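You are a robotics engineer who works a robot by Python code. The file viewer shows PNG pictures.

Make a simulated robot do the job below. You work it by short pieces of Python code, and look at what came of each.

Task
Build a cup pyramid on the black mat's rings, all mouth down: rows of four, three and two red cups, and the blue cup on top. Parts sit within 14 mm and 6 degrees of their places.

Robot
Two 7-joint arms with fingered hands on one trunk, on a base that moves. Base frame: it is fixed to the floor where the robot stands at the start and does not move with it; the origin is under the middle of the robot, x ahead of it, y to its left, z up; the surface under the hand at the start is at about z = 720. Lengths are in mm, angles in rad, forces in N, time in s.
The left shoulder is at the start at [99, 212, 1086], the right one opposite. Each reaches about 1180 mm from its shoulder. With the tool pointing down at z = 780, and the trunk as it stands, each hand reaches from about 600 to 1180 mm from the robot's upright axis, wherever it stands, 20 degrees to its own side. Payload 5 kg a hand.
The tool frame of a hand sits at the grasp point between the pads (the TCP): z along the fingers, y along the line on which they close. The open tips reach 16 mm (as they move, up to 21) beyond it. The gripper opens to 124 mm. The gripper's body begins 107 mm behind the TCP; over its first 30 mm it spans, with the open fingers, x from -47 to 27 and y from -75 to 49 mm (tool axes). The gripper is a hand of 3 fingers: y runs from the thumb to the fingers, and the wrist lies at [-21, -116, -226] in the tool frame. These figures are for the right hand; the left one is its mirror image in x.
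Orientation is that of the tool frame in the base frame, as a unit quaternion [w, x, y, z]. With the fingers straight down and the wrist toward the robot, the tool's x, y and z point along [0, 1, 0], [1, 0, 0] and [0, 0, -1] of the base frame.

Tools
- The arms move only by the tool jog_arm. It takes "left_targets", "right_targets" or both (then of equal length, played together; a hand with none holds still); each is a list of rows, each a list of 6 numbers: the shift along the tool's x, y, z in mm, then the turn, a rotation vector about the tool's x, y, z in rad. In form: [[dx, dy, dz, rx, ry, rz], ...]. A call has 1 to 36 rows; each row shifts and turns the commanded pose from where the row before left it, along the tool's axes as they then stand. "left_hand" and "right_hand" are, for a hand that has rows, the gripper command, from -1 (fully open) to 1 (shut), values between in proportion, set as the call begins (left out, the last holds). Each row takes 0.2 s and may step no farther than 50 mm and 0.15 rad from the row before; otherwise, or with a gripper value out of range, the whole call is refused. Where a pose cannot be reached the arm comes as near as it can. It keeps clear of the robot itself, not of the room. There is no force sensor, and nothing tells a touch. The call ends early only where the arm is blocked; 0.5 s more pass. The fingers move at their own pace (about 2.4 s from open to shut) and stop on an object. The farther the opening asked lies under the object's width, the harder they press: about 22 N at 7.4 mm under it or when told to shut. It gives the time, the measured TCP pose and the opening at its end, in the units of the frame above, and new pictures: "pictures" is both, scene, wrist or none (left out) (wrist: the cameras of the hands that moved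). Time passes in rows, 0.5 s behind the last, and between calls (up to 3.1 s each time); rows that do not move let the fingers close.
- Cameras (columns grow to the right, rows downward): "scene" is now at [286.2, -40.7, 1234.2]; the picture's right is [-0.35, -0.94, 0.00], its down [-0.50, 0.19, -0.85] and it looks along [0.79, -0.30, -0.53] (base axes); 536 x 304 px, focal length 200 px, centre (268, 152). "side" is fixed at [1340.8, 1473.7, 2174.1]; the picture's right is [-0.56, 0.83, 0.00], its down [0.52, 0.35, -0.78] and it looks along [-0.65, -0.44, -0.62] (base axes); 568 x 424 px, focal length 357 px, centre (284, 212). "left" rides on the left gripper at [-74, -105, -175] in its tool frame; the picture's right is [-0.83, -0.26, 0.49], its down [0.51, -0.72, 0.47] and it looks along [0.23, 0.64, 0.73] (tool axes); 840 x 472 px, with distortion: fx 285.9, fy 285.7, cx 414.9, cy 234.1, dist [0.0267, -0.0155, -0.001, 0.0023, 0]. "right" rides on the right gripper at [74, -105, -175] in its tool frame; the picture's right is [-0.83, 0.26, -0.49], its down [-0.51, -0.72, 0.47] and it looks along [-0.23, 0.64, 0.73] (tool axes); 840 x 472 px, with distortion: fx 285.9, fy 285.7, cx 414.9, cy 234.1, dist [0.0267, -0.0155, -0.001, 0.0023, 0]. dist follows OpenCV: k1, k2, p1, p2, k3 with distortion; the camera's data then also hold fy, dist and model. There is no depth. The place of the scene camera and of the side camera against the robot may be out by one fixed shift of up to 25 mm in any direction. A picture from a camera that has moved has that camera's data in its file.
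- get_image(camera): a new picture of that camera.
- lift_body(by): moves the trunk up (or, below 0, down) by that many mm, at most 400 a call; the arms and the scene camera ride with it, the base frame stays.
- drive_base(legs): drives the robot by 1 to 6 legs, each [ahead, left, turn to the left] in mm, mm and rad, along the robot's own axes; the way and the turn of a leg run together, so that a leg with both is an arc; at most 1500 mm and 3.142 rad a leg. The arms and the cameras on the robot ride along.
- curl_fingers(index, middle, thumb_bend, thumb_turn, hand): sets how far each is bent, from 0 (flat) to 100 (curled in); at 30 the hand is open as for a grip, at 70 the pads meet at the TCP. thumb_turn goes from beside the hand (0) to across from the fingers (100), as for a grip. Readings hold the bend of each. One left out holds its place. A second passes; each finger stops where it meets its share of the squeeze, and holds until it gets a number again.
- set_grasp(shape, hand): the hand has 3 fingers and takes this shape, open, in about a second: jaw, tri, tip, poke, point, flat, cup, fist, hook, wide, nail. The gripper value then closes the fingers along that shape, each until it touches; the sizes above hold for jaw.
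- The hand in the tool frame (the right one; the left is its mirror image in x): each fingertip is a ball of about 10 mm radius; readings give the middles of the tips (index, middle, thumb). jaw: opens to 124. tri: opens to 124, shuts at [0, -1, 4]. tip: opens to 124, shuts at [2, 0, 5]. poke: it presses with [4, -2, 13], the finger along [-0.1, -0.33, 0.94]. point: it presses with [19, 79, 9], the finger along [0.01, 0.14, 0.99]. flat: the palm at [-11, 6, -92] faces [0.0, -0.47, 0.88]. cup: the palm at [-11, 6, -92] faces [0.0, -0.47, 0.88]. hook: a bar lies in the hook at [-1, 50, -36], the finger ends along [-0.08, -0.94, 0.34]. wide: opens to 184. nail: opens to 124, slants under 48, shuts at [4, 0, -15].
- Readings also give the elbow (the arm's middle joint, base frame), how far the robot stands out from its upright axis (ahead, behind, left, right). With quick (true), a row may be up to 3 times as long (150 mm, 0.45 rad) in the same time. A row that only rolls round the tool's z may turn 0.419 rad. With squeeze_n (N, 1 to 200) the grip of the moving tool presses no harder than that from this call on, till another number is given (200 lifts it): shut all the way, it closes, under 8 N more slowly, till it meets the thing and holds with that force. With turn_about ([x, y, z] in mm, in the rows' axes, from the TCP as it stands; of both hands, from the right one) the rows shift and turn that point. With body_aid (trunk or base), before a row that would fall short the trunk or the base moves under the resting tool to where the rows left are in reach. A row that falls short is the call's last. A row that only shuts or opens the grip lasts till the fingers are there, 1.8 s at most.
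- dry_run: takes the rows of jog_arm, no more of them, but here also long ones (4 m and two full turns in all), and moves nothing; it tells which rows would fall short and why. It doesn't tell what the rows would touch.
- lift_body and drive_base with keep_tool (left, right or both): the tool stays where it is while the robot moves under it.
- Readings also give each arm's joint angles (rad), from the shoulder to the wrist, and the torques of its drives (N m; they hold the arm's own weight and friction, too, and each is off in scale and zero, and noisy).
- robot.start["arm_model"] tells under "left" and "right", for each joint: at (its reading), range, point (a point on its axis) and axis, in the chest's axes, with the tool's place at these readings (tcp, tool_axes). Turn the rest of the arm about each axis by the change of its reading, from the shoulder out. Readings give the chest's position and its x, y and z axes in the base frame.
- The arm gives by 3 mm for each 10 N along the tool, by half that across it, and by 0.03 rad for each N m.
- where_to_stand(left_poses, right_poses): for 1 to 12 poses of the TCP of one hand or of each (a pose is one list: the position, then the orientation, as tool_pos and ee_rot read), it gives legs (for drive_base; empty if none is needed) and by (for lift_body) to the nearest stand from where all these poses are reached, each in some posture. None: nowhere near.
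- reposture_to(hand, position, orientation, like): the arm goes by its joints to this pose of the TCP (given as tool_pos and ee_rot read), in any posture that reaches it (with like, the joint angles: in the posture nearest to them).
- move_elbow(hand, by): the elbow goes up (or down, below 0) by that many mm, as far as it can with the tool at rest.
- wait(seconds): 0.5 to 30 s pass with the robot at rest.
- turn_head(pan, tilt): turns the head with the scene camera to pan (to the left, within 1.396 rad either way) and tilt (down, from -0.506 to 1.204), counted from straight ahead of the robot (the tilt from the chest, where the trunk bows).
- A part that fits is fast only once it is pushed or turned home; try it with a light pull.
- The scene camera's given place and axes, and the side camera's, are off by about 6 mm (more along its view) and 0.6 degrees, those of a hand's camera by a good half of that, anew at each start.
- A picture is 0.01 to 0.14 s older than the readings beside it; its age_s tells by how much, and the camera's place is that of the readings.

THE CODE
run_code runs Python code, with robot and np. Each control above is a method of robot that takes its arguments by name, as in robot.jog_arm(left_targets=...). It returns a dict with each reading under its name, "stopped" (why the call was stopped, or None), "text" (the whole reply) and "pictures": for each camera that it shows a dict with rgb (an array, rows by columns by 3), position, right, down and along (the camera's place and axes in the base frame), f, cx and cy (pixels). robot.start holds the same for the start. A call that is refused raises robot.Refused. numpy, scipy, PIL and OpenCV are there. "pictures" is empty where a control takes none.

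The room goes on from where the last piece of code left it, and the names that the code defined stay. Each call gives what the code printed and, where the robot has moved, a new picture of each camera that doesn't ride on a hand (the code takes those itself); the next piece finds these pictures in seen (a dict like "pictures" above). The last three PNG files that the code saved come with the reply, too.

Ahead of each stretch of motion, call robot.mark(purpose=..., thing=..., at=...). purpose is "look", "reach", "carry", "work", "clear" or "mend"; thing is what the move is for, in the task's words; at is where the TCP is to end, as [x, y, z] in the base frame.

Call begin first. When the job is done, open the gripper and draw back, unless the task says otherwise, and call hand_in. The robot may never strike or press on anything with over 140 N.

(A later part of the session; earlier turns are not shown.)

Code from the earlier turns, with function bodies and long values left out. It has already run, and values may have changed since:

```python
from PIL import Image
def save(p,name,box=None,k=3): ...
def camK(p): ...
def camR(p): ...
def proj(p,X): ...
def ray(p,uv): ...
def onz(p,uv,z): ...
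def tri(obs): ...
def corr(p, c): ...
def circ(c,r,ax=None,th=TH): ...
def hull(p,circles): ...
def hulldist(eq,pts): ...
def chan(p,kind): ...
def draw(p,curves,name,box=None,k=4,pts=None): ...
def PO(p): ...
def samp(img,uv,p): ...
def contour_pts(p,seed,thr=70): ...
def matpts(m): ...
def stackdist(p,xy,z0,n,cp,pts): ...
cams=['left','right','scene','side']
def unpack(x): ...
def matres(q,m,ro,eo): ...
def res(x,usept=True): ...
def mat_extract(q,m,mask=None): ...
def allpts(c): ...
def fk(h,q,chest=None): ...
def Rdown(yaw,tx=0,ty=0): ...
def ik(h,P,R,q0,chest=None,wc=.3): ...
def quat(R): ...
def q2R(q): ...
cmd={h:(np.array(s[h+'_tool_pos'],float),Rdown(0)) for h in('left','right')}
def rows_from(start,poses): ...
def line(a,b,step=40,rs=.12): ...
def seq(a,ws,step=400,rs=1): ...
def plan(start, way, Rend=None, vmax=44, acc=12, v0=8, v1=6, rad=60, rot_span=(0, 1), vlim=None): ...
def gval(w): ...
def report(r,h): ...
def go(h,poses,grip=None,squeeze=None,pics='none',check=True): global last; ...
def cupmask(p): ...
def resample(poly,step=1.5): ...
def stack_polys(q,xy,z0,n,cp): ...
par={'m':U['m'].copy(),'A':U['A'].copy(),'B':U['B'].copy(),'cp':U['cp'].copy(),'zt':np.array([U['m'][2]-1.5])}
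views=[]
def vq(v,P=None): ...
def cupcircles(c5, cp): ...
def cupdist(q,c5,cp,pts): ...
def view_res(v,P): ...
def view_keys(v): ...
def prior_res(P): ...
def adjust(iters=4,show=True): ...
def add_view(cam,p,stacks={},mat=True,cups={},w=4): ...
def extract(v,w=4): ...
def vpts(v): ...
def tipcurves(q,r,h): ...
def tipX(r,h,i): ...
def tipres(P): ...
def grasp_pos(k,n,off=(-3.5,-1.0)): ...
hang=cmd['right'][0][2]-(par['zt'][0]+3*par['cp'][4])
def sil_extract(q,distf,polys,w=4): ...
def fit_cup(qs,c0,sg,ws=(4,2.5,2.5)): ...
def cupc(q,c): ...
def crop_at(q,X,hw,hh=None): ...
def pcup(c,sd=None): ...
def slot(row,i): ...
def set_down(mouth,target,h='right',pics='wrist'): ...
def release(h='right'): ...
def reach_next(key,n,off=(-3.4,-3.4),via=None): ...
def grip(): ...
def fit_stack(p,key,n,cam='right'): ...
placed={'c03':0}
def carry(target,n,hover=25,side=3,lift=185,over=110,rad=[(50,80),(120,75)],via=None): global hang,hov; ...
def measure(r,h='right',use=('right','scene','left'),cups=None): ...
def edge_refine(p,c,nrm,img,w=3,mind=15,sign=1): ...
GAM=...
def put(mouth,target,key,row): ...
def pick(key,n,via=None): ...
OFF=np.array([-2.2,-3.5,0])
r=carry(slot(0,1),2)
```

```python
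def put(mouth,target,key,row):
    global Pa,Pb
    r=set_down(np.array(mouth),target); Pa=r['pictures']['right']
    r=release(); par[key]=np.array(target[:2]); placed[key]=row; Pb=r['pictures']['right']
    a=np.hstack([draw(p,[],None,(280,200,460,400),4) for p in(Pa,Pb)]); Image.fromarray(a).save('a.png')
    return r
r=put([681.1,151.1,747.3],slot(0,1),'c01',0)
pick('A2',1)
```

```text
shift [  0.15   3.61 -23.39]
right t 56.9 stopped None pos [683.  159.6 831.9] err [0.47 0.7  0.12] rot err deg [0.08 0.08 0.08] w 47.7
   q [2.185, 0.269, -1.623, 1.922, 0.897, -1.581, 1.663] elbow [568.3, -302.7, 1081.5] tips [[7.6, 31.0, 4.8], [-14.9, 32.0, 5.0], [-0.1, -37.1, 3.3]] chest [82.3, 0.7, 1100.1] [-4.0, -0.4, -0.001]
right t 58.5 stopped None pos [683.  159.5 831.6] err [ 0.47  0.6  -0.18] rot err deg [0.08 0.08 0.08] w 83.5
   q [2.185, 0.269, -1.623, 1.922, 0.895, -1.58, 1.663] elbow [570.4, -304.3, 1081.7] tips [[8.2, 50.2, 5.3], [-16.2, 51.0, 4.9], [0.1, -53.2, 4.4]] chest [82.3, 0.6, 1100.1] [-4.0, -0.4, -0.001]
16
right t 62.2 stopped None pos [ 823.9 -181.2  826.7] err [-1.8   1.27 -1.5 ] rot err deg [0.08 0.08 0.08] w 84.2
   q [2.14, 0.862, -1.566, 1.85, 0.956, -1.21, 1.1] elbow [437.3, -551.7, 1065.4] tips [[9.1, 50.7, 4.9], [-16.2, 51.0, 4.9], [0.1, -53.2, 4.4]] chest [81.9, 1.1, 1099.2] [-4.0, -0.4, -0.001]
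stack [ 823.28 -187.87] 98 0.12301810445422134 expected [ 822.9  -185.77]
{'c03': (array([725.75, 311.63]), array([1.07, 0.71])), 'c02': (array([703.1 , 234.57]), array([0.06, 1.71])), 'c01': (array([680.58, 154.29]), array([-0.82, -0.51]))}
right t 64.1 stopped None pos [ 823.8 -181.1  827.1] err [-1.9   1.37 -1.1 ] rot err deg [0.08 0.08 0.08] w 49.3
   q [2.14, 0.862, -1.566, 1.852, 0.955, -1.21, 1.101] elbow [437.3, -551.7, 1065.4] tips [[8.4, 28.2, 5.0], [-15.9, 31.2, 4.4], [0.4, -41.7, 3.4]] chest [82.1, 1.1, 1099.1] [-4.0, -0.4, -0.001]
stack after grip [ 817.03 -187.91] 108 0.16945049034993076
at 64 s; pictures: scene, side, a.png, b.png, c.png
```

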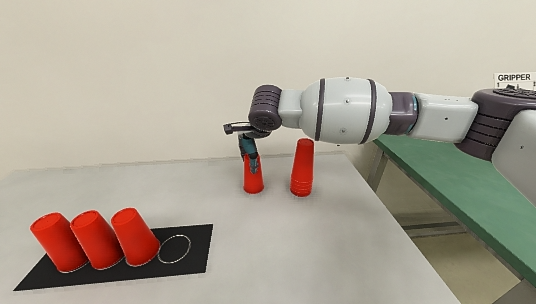

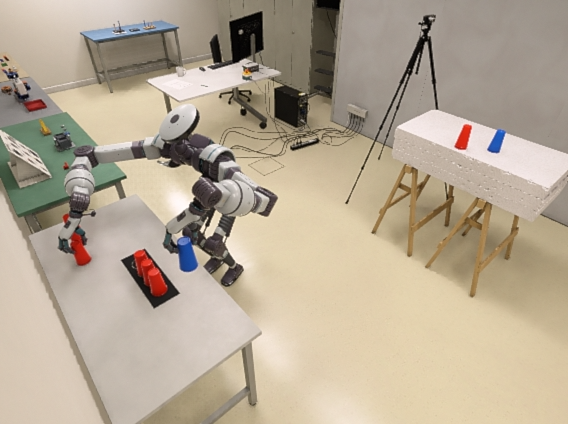

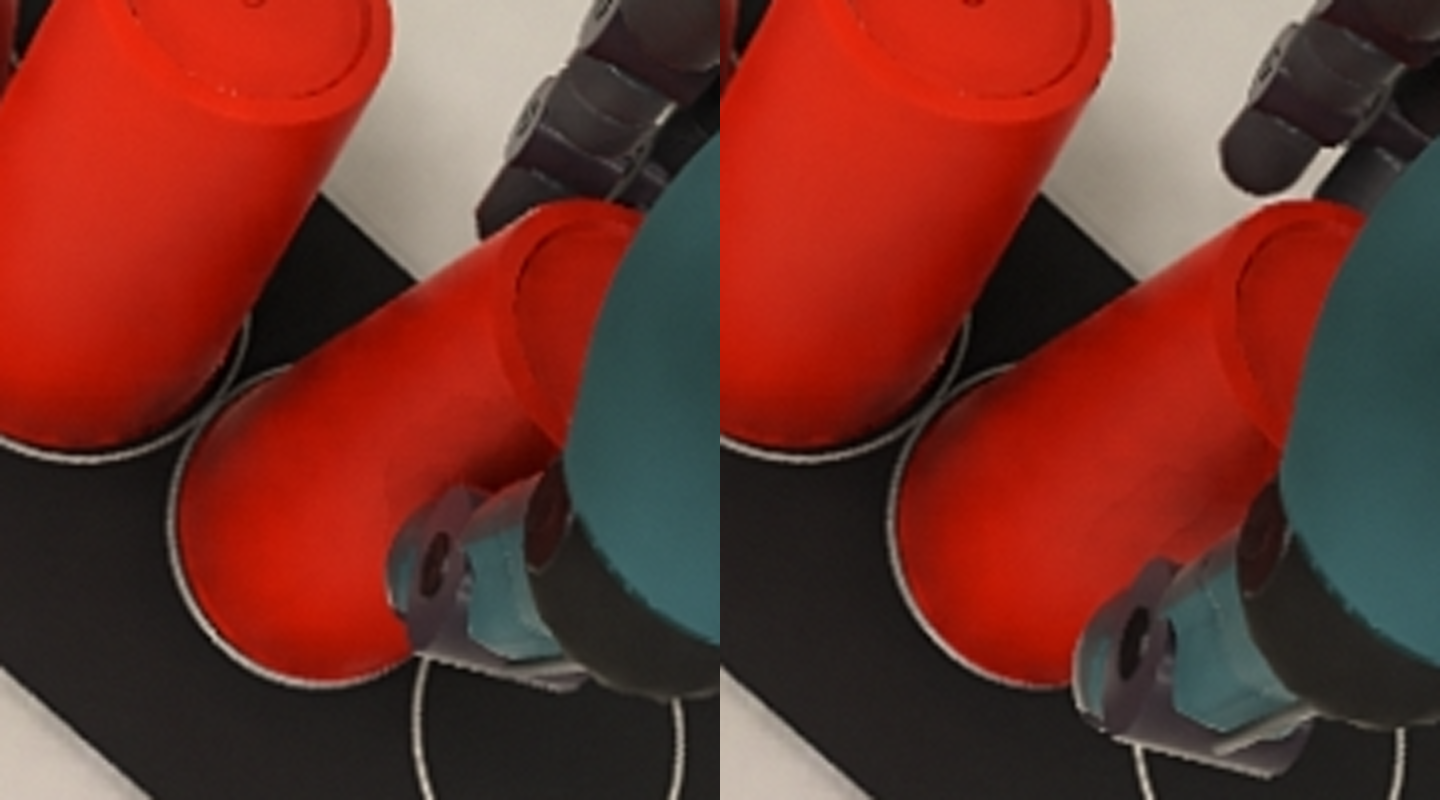

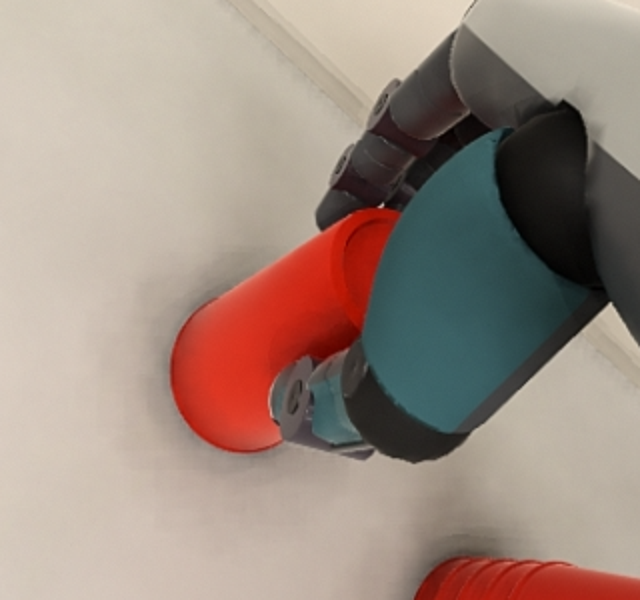

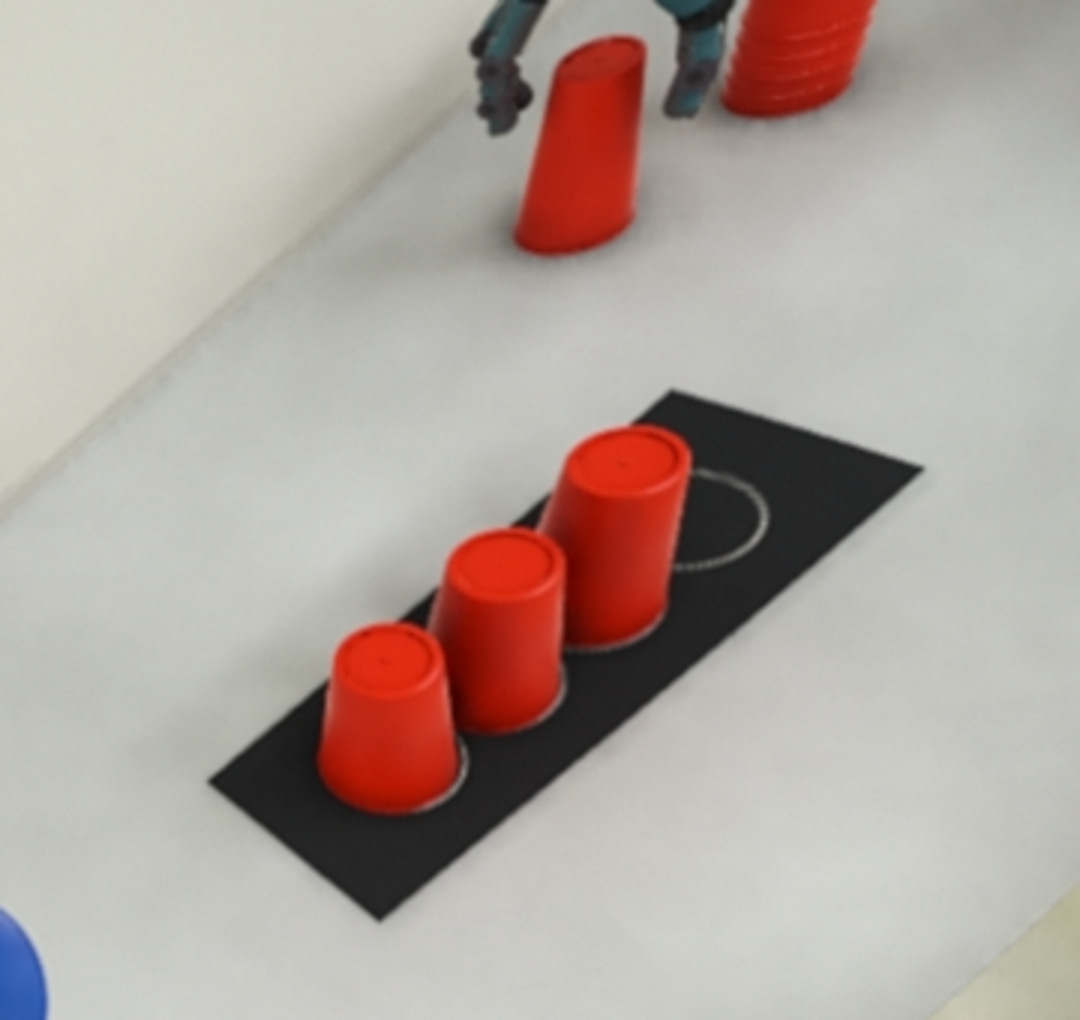

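```python
OFF=np.array([-7.5,-5.8,0])
r=carry(slot(0,0),1,side=4,lift=85,over=50,rad=[(60,80),(90,42)])
c=measure(r); print('slot',slot(0,0))
```

```text
13
right t 67.2 stopped None pos [666.   81.  855.9] err [-0.19  2.31  0.64] rot err deg [-0.16  0.16  0.16] w 45.6
   q [2.196, 0.443, -1.578, 2.087, 0.92, -1.609, 1.63] elbow [543.6, -382.8, 1086.9] tips [[8.7, 27.5, 4.8], [-15.9, 31.2, 4.4], [0.4, -39.6, 3.7]] chest [82.2, 1.2, 1099.3] [-4.0, -0.4, -0.001]
expected [658.69  72.89 748.77] 
hand cam mouth [662.38  74.34 748.66] lean deg [-0.22 -1.42] +- [0.26 0.21 0.78] [0.87 0.59]
all mouth [662.29  74.35 749.41] lean deg [-0.75 -1.06] +- [0.13 0.12 0.27] [0.13 0.13] [112, 48, 74] [567, 264, 281]
{'c03': array([725.81, 311.66]), 'c02': array([703.26, 234.69]), 'c01': array([680.73, 154.34])} H 134.59539319062864 matz 723.5444914018934
slot [660.    76.82 723.54]
at 67 s; pictures: scene, side, a.png, b.png, c.png
```

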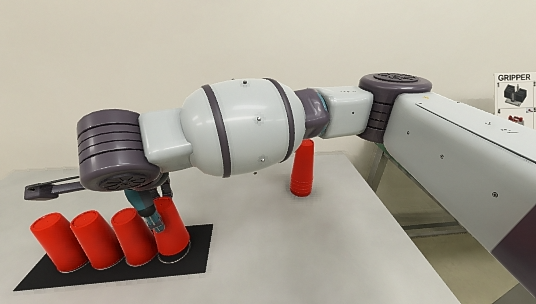

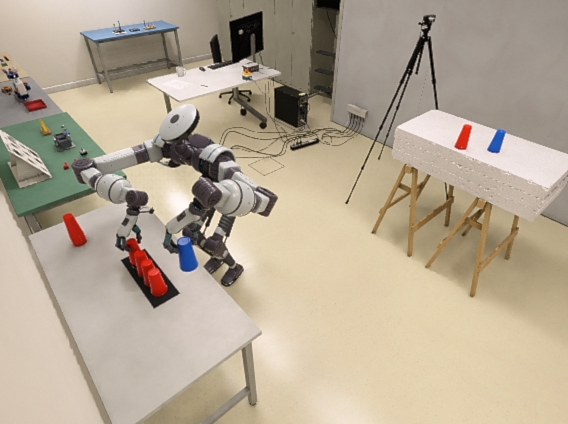

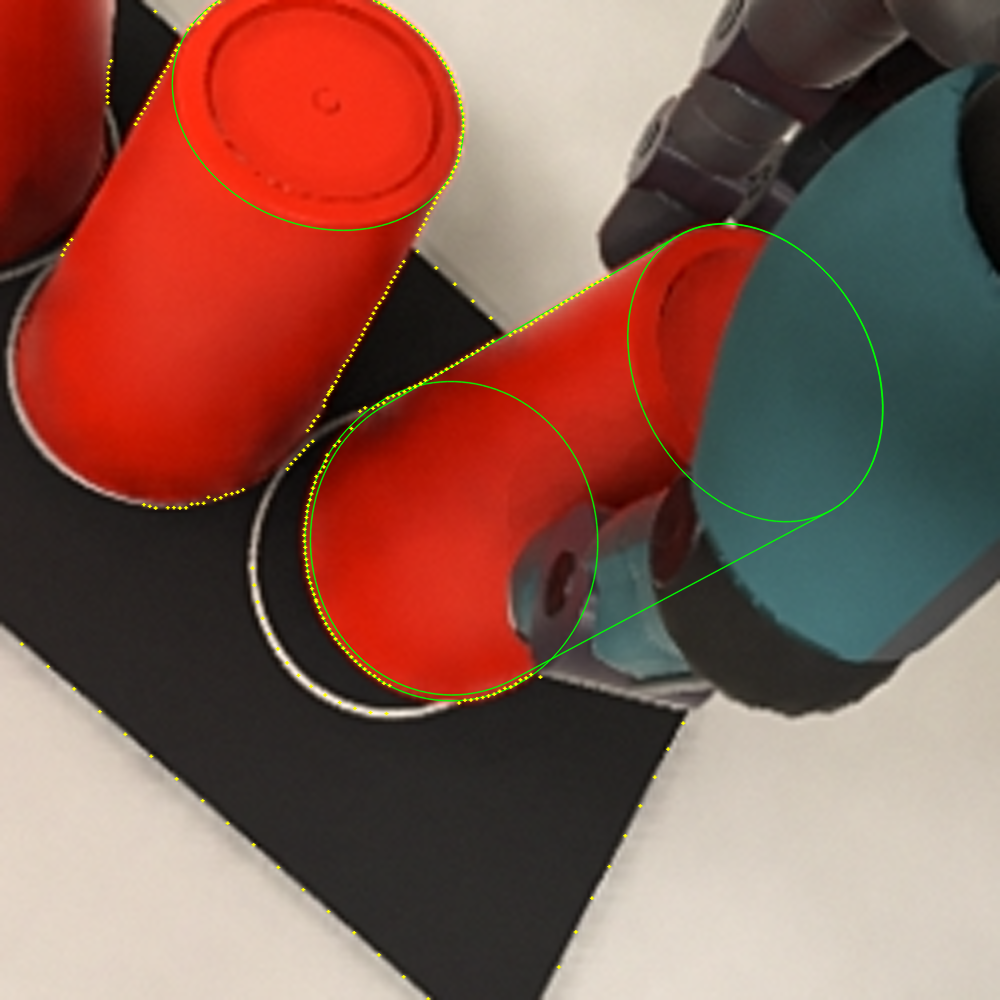

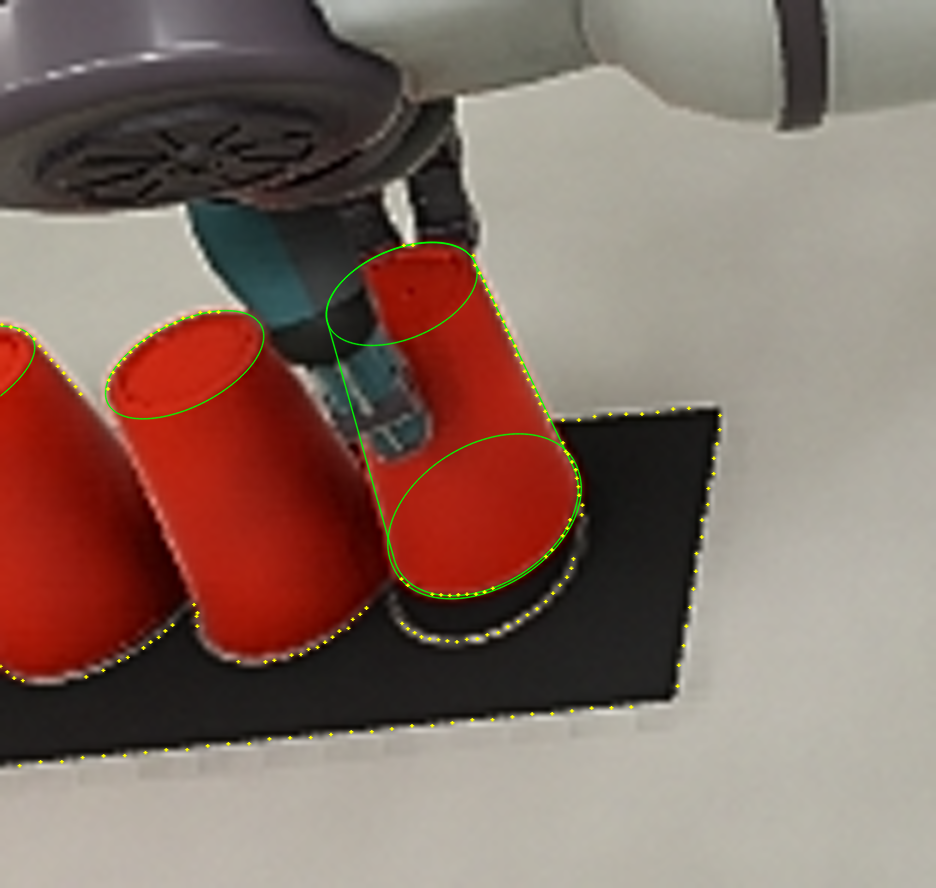

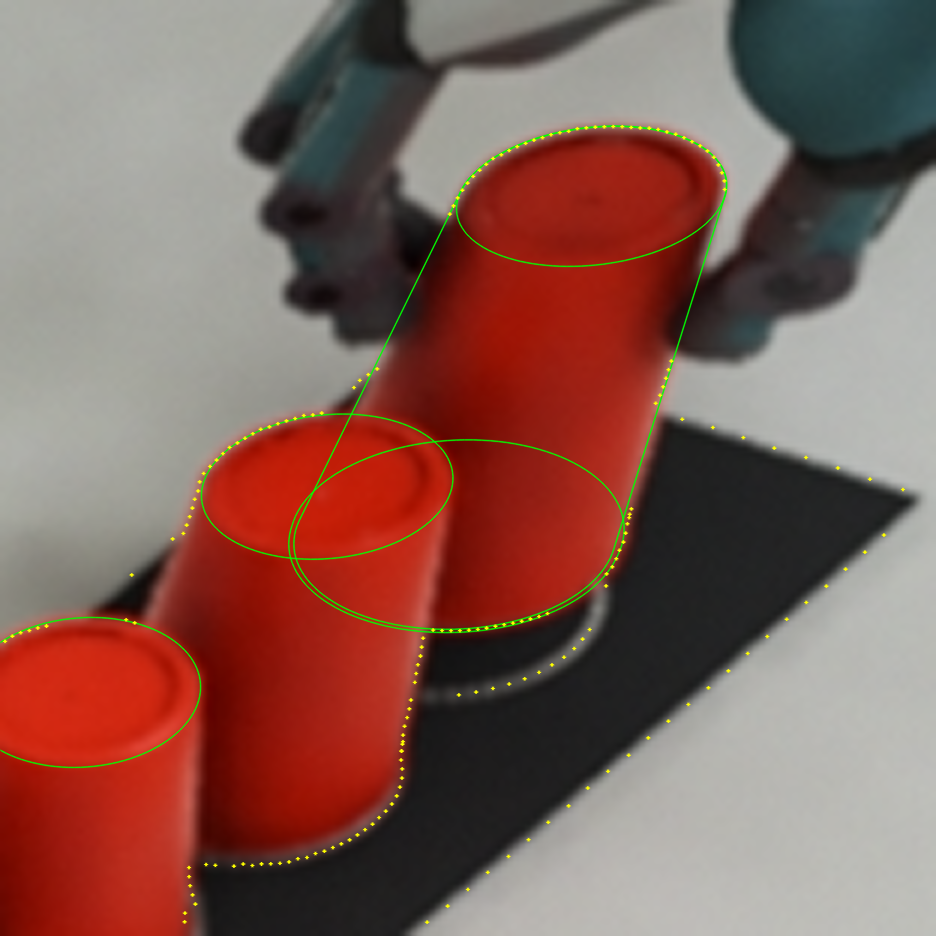

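```python
r=put([662.3,74.35,749.0],slot(0,0)+[-.2,-.7,0],'c00',0)
par['B2']=par['B'].copy()
pick('B2',5)
```

```text
shift [ -2.5    1.77 -25.46]
right t 68.5 stopped None pos [666.5  81.1 831.2] err [2.81 0.64 1.39] rot err deg [-0.08  0.08  0.16] w 47.0
   q [2.171, 0.44, -1.611, 2.084, 0.878, -1.588, 1.649] elbow [546.3, -385.9, 1070.5] tips [[8.7, 27.5, 4.8], [-15.2, 29.6, 4.8], [0.4, -39.2, 2.5]] chest [82.7, 0.6, 1099.3] [-4.0, -0.4, -0.001]
right t 70.1 stopped None pos [663.5  80.5 828.8] err [-0.19  0.04 -1.01] rot err deg [-0.    0.16  0.16] w 80.6
   q [2.169, 0.44, -1.613, 2.086, 0.876, -1.588, 1.649] elbow [549.9, -385.7, 1071.7] tips [[8.9, 49.5, 5.2], [-15.0, 50.4, 3.6], [0.7, -52.9, 3.3]] chest [83.0, 0.4, 1099.3] [-4.0, -0.4, -0.001]
18
right t 74.1 stopped None pos [ 748.7 -337.4  887.9] err [ 1.79  1.12 -0.77] rot err deg [-0.16  0.16  0.16] w 80.5
   q [2.164, 1.216, -1.463, 2.011, 1.112, -1.199, 0.866] elbow [297.8, -649.1, 1081.2] tips [[8.9, 49.5, 5.2], [-15.0, 50.4, 3.6], [-0.3, -52.3, 2.3]] chest [83.3, 1.1, 1097.8] [-4.0, -0.4, -0.001]
stack [ 744.29 -341.5 ] 140 0.19562960204643076 expected [ 744.11 -341.82]
{'c03': (array([725.91, 311.69]), array([0.81, 0.66])), 'c02': (array([703.34, 234.74]), array([-0.09,  1.76])), 'c01': (array([680.82, 154.46]), array([-0.95, -0.47])), 'c00': (array([659.86,  76.62]), array([-0.24, -0.26]))}
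right t 76.0 stopped None pos [ 748.7 -338.   887.7] err [ 1.79  0.52 -0.97] rot err deg [-0.    0.16  0.16] w 49.3
   q [2.166, 1.216, -1.463, 2.011, 1.112, -1.199, 0.866] elbow [297.8, -649.1, 1081.2] tips [[9.0, 30.0, 5.0], [-15.1, 31.7, 5.1], [0.0, -41.2, 3.3]] chest [83.2, 1.0, 1097.8] [-4.0, -0.4, -0.001]
stack after grip [ 743.94 -341.94] 134 0.4024934069065864
at 76 s; pictures: scene, side, a.png, b.png, c.png
```

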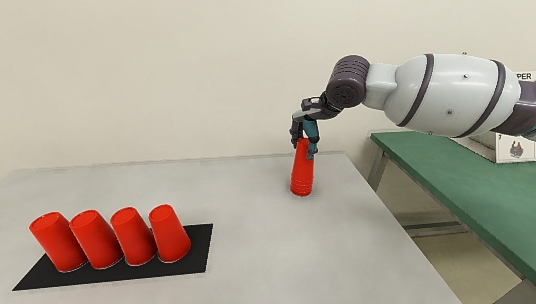

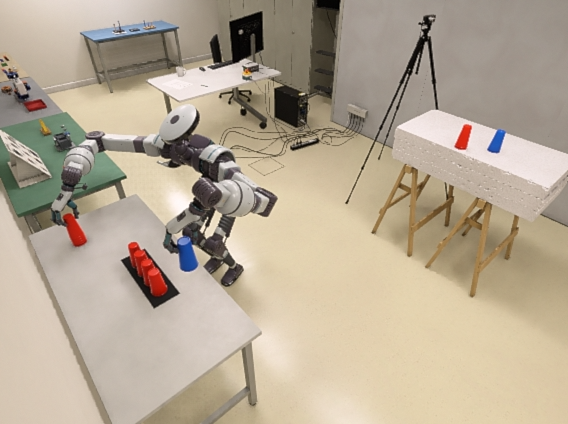

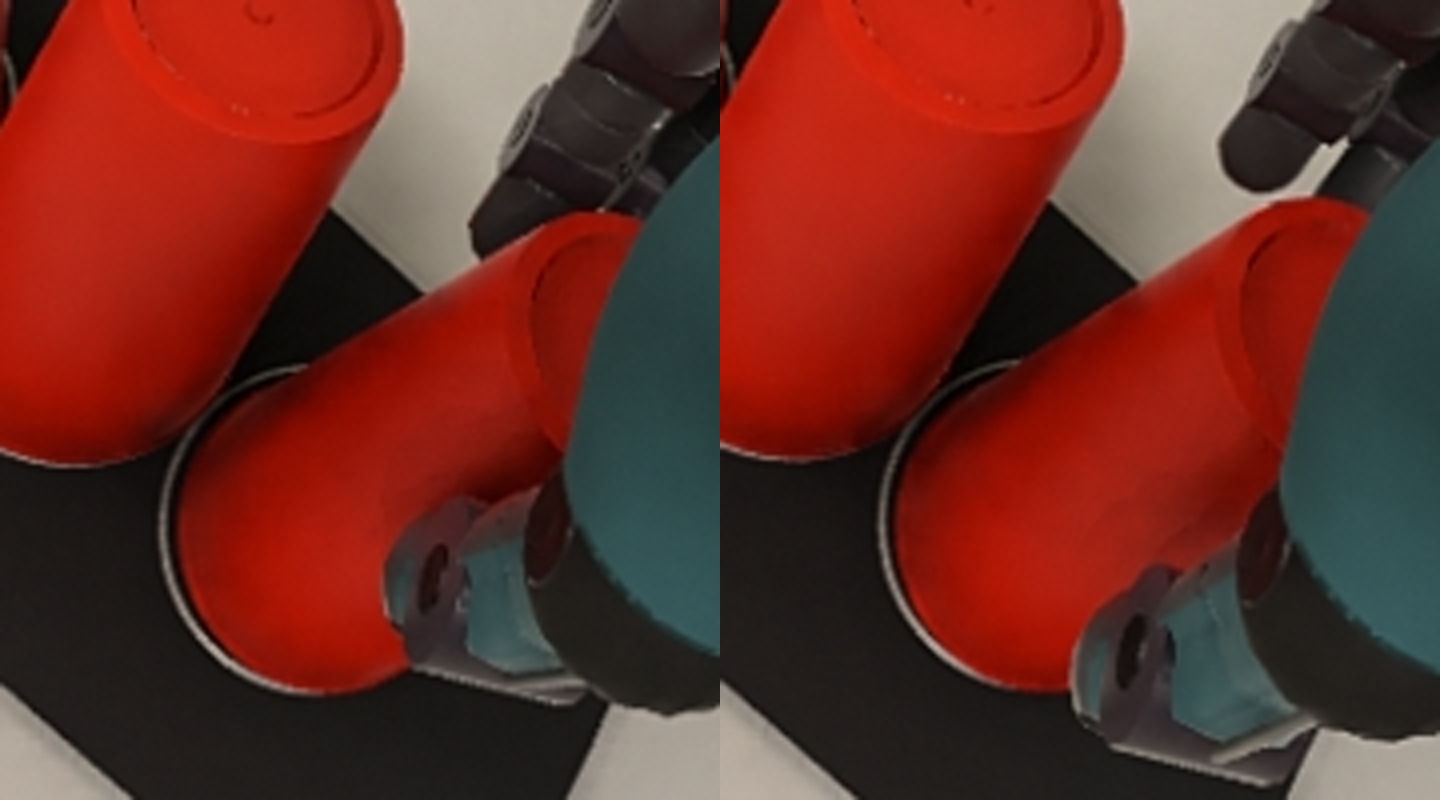

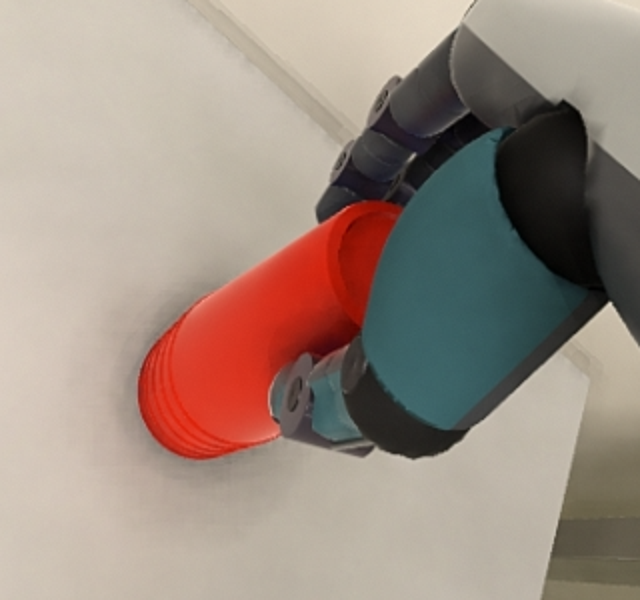

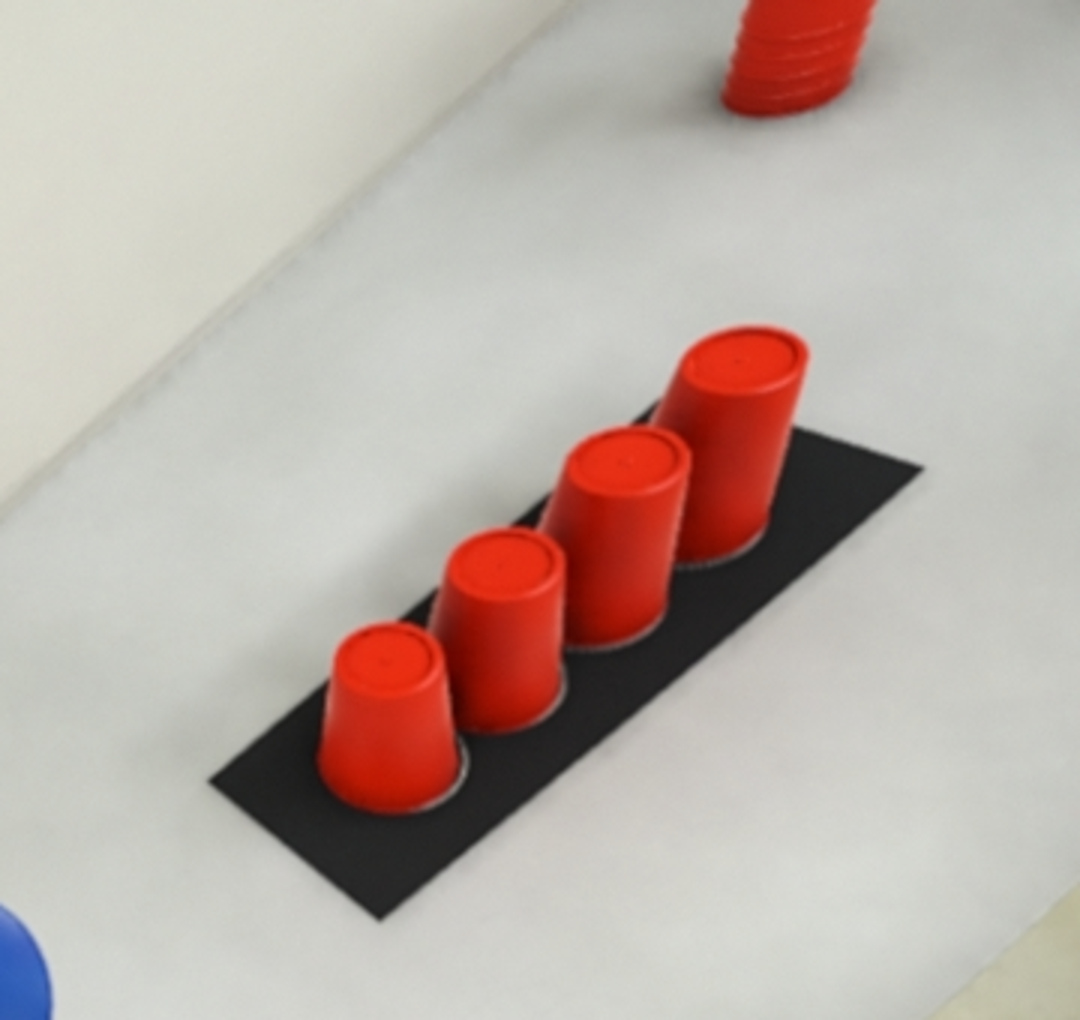

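```python
def bridge(row,i):
    a,b=par['c%d%d'%(row-1,i)],par['c%d%d'%(row-1,i+1)]
    return np.r_[(a+b)/2,par['m'][2]+row*par['cp'][0]]
OFF=np.array([-3.6,-3.8,0])
r=carry(bridge(1,2),5,side=0,lift=185,over=75,rad=[(50,80),(110,55)])
c=measure(r); print('aim',bridge(1,2))
```

```text
23
right t 81.0 stopped None pos [720.2 280.7 991. ] err [1.98 3.69 1.15] rot err deg [-0.16  0.16  0.16] w 46.8
   q [2.402, 0.012, -1.506, 1.567, 1.124, -1.621, 1.525] elbow [568.9, -181.7, 1180.2] tips [[8.7, 28.8, 5.2], [-15.4, 29.7, 3.9], [-0.1, -39.8, 3.8]] chest [82.7, -0.3, 1096.7] [-4.0, -0.4, -0.001]
expected [714.62 273.21 883.12] 
hand cam mouth [718.54 273.13 883.2 ] lean deg [0.   0.02] +- [3.54 2.15 1.01] [0.75 0.46]
all mouth [715.5  274.51 886.23] lean deg [-0.31  0.25] +- [0.24 0.23 0.36] [0.23 0.19] [40, 71, 59] [259, 296, 282]
{'c03': array([726.01, 311.79]), 'c02': array([703.42, 234.85]), 'c01': array([680.89, 154.64]), 'c00': array([659.94,  76.78])} H 134.73922311335983 matz 723.3675749168009
aim [714.72 273.32 858.11]
at 81 s; pictures: scene, side, a.png, b.png, c.png
```

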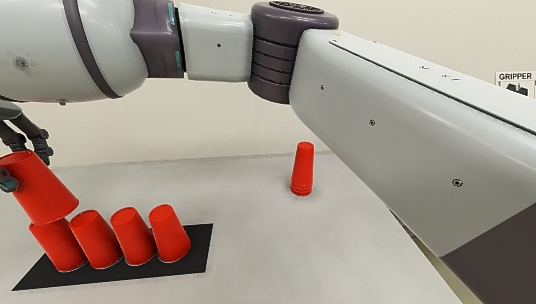

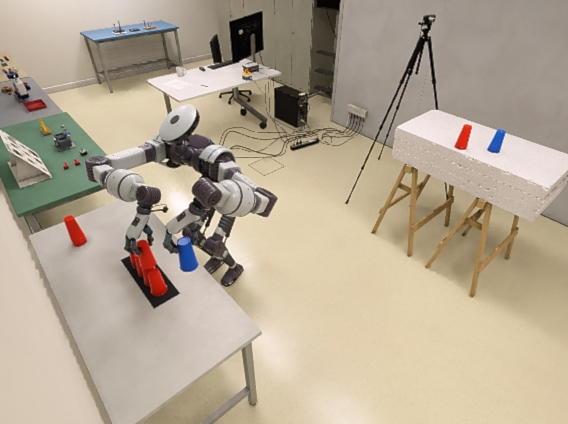

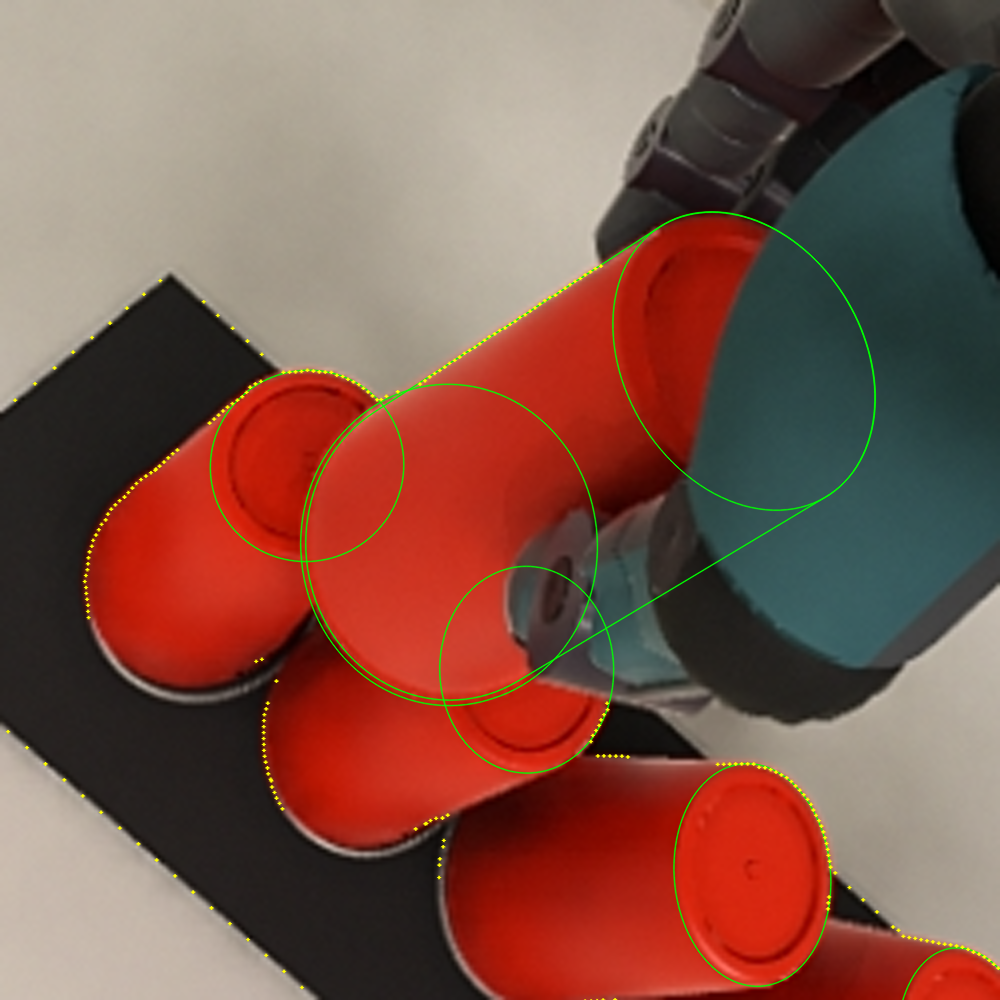

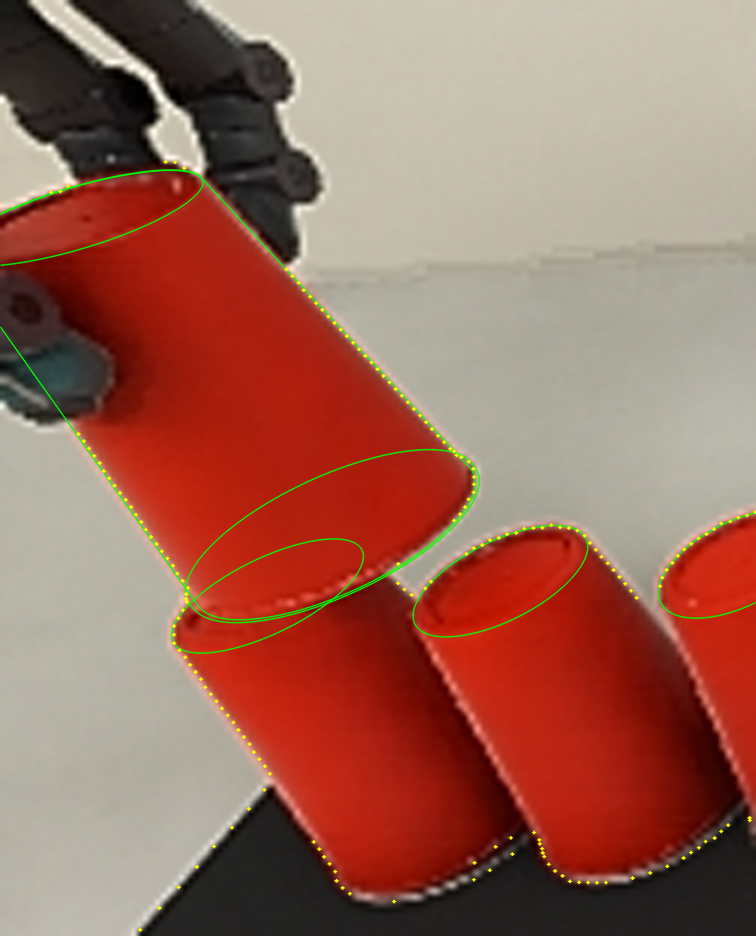

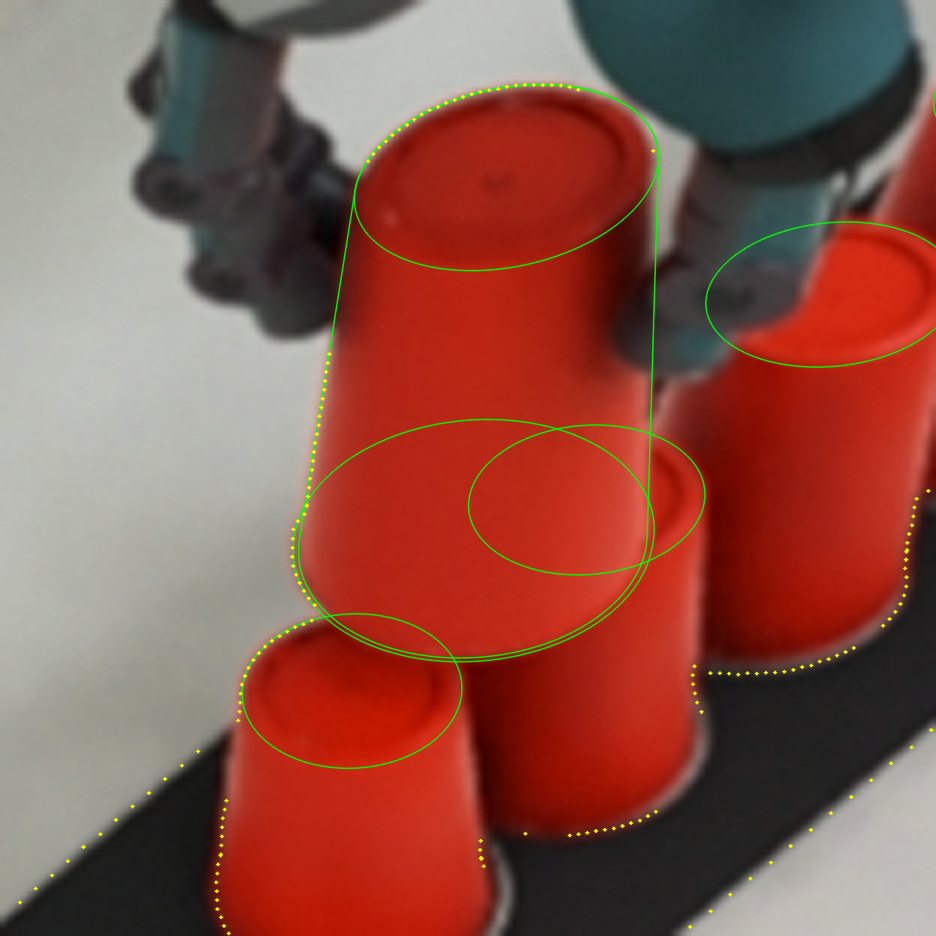

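```python
aim=bridge(1,2)
r=set_down(c[:3],aim+[0,0,4],pics='both')
hang_keep=hang; OFF=np.r_[(aim-cmd['right'][0])[:2],0]; hang=cmd['right'][0][2]-aim[2]-4
c=measure(r); print('aim',bridge(1,2))
```

```text
shift [ -0.78  -1.19 -24.12]
right t 82.3 stopped None pos [719.7 276.6 965.9] err [2.26 0.77 0.17] rot err deg [-0.    0.16  0.16] w 46.8
   q [2.375, 0.021, -1.538, 1.592, 1.1, -1.599, 1.552] elbow [569.8, -183.9, 1171.0] tips [[8.7, 28.8, 5.2], [-15.4, 29.7, 3.9], [-0.1, -39.8, 3.8]] chest [83.3, 1.7, 1097.8] [-4.0, -0.4, -0.001]
expected [714.72 273.32 862.11] 
hand cam mouth [713.98 271.78 862.09] lean deg [0.09 0.16] +- [3.03 1.79 1.  ] [0.78 0.51]
all mouth [714.19 271.59 860.75] lean deg [-0.02  0.32] +- [0.31 0.32 0.31] [0.25 0.23] [30, 59, 49] [269, 282, 282]
{'c03': array([726.08, 311.86]), 'c02': array([703.49, 234.9 ]), 'c01': array([680.94, 154.73]), 'c00': array([659.97,  76.82])} H 134.76908190028314 matz 723.2919628264343
aim [714.78 273.38 858.06]
at 82 s; pictures: scene, side, a.png, b.png, c.png
```

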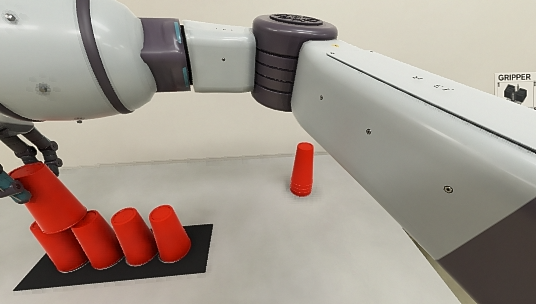

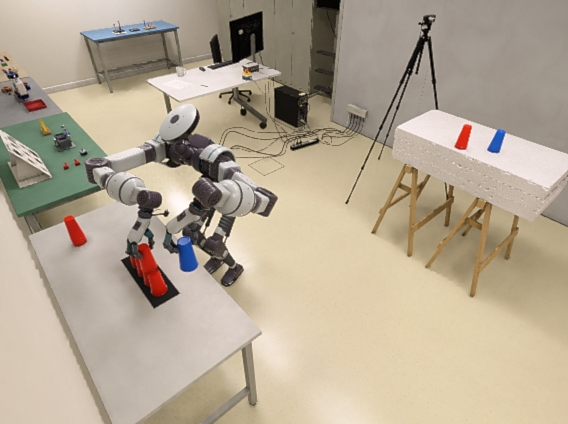

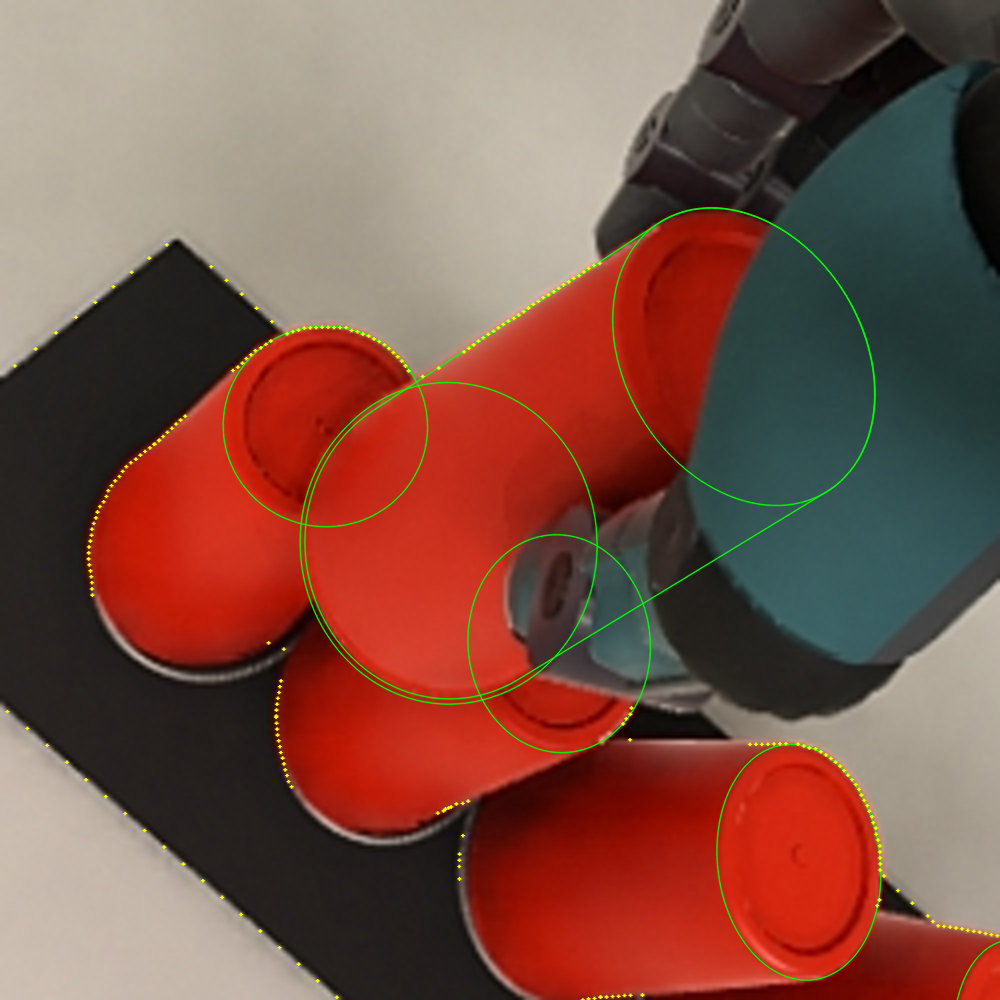

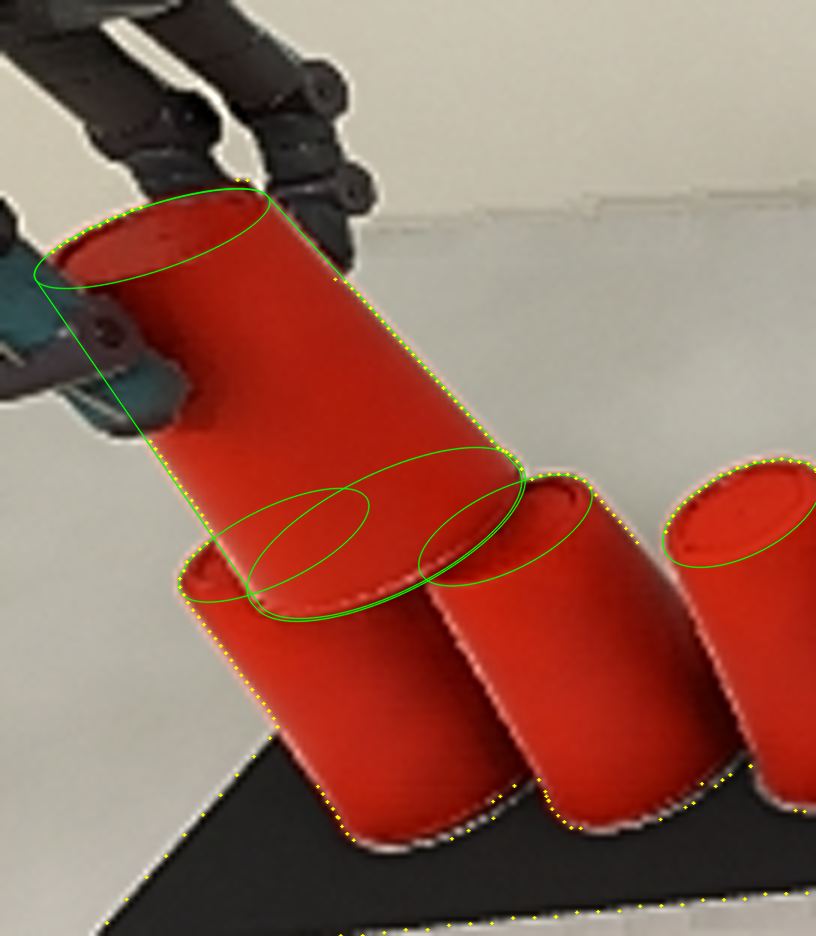

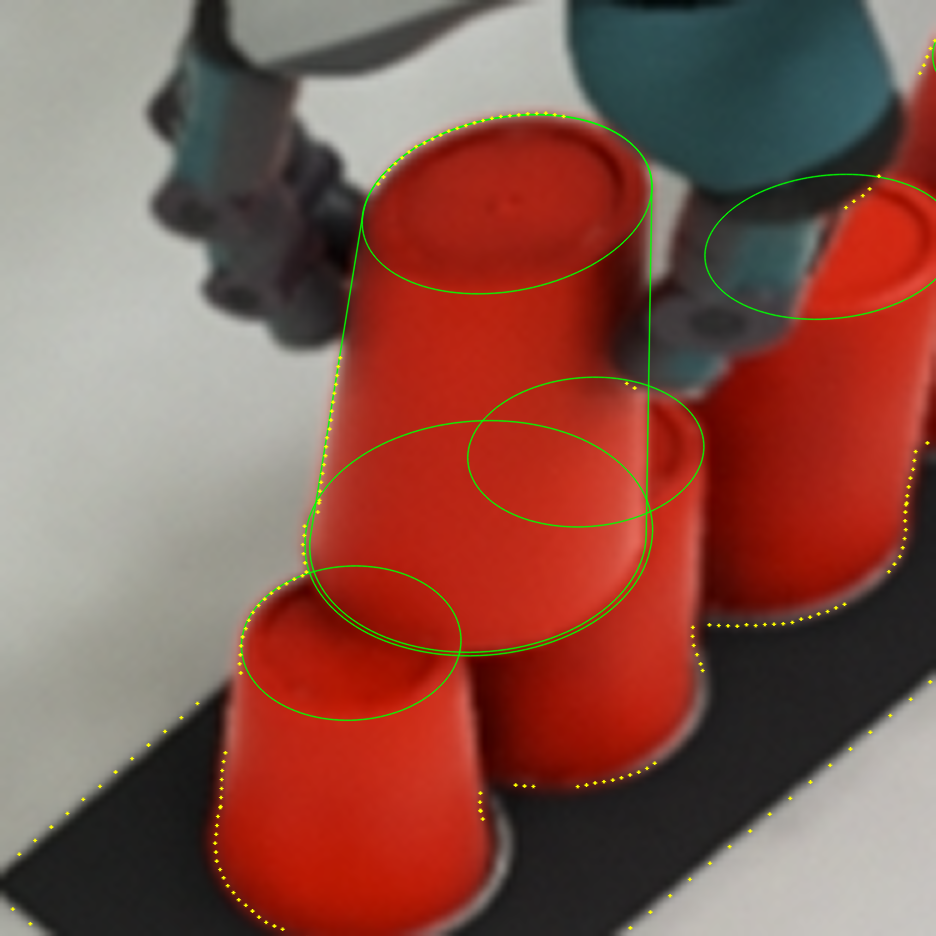

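```python
def set_down(mouth,target,h='right',pics='wrist'):
    d=target-mouth; p=cmd[h][0]; tgt=p+d
    robot.mark(purpose='carry',thing='red cup' if h=='right' else 'blue cup',at=tgt.tolist())
    print('shift',d)
    way=[p+[d[0],d[1],d[2]*.4],tgt]
    return go(h,plan(cmd[h],way,rad=[(6,6)],vmax=9,acc=2.5,v0=5 if d[2]<-8 else 2,v1=1.5),pics=pics)
r=put(c[:3],bridge(1,2)+[0.1,.4,0],'c12',1)
pick('B2',4)
```

```text
shift [ 0.69  2.19 -2.69]
right t 83.0 stopped None pos [719.  278.8 963.7] err [0.87 0.78 0.66] rot err deg [-0.    0.16  0.16] w 46.8
   q [2.372, 0.016, -1.538, 1.587, 1.096, -1.599, 1.553] elbow [571.1, -184.2, 1169.4] tips [[8.7, 28.8, 5.2], [-15.4, 29.7, 3.9], [-0.1, -39.8, 3.8]] chest [83.2, 1.6, 1097.8] [-4.0, -0.4, -0.001]
right t 84.8 stopped None pos [719.  278.8 963.3] err [0.87 0.78 0.26] rot err deg [-0.    0.16  0.16] w 82.3
   q [2.372, 0.017, -1.539, 1.588, 1.096, -1.599, 1.553] elbow [571.1, -184.2, 1169.4] tips [[8.7, 49.4, 4.7], [-16.0, 50.0, 4.9], [0.1, -52.0, 4.1]] chest [83.2, 1.6, 1097.8] [-4.0, -0.4, -0.001]
22
right t 89.7 stopped None pos [ 748.9 -337.7  872.6] err [ 2.16  0.94 -0.79] rot err deg [-0.    0.16  0.16] w 82.4
   q [2.157, 1.218, -1.491, 2.012, 1.091, -1.173, 0.881] elbow [301.9, -648.1, 1079.0] tips [[8.7, 49.4, 4.7], [-16.0, 50.0, 4.9], [0.1, -52.0, 4.1]] chest [82.9, 0.4, 1098.4] [-4.0, -0.4, -0.001]
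stack [ 743.37 -341.22] 122 0.2689636468858225 expected [ 743.94 -341.94]
{'c03': (array([726.12, 311.87]), array([0.76, 0.67])), 'c02': (array([703.51, 234.93]), array([-0.16,  1.78])), 'c01': (array([680.97, 154.81]), array([-1.01, -0.3 ])), 'c00': (array([659.98,  76.89]), array([-0.32, -0.18])), 'c12': (array([713.44, 274.04]), array([-1.08,  1.87]))}
right t 91.6 stopped None pos [ 748.6 -337.6  872.2] err [ 1.86  1.04 -1.19] rot err deg [-0.    0.16  0.16] w 49.3
   q [2.157, 1.218, -1.491, 2.014, 1.091, -1.171, 0.881] elbow [296.4, -647.1, 1080.9] tips [[8.9, 30.3, 5.5], [-15.9, 31.8, 4.6], [-0.3, -39.4, 3.3]] chest [82.8, 0.5, 1098.4] [-4.0, -0.4, -0.001]
stack after grip [ 742.59 -341.28] 123 0.28622661841387753
at 92 s; pictures: scene, side, a.png, b.png, c.png
```

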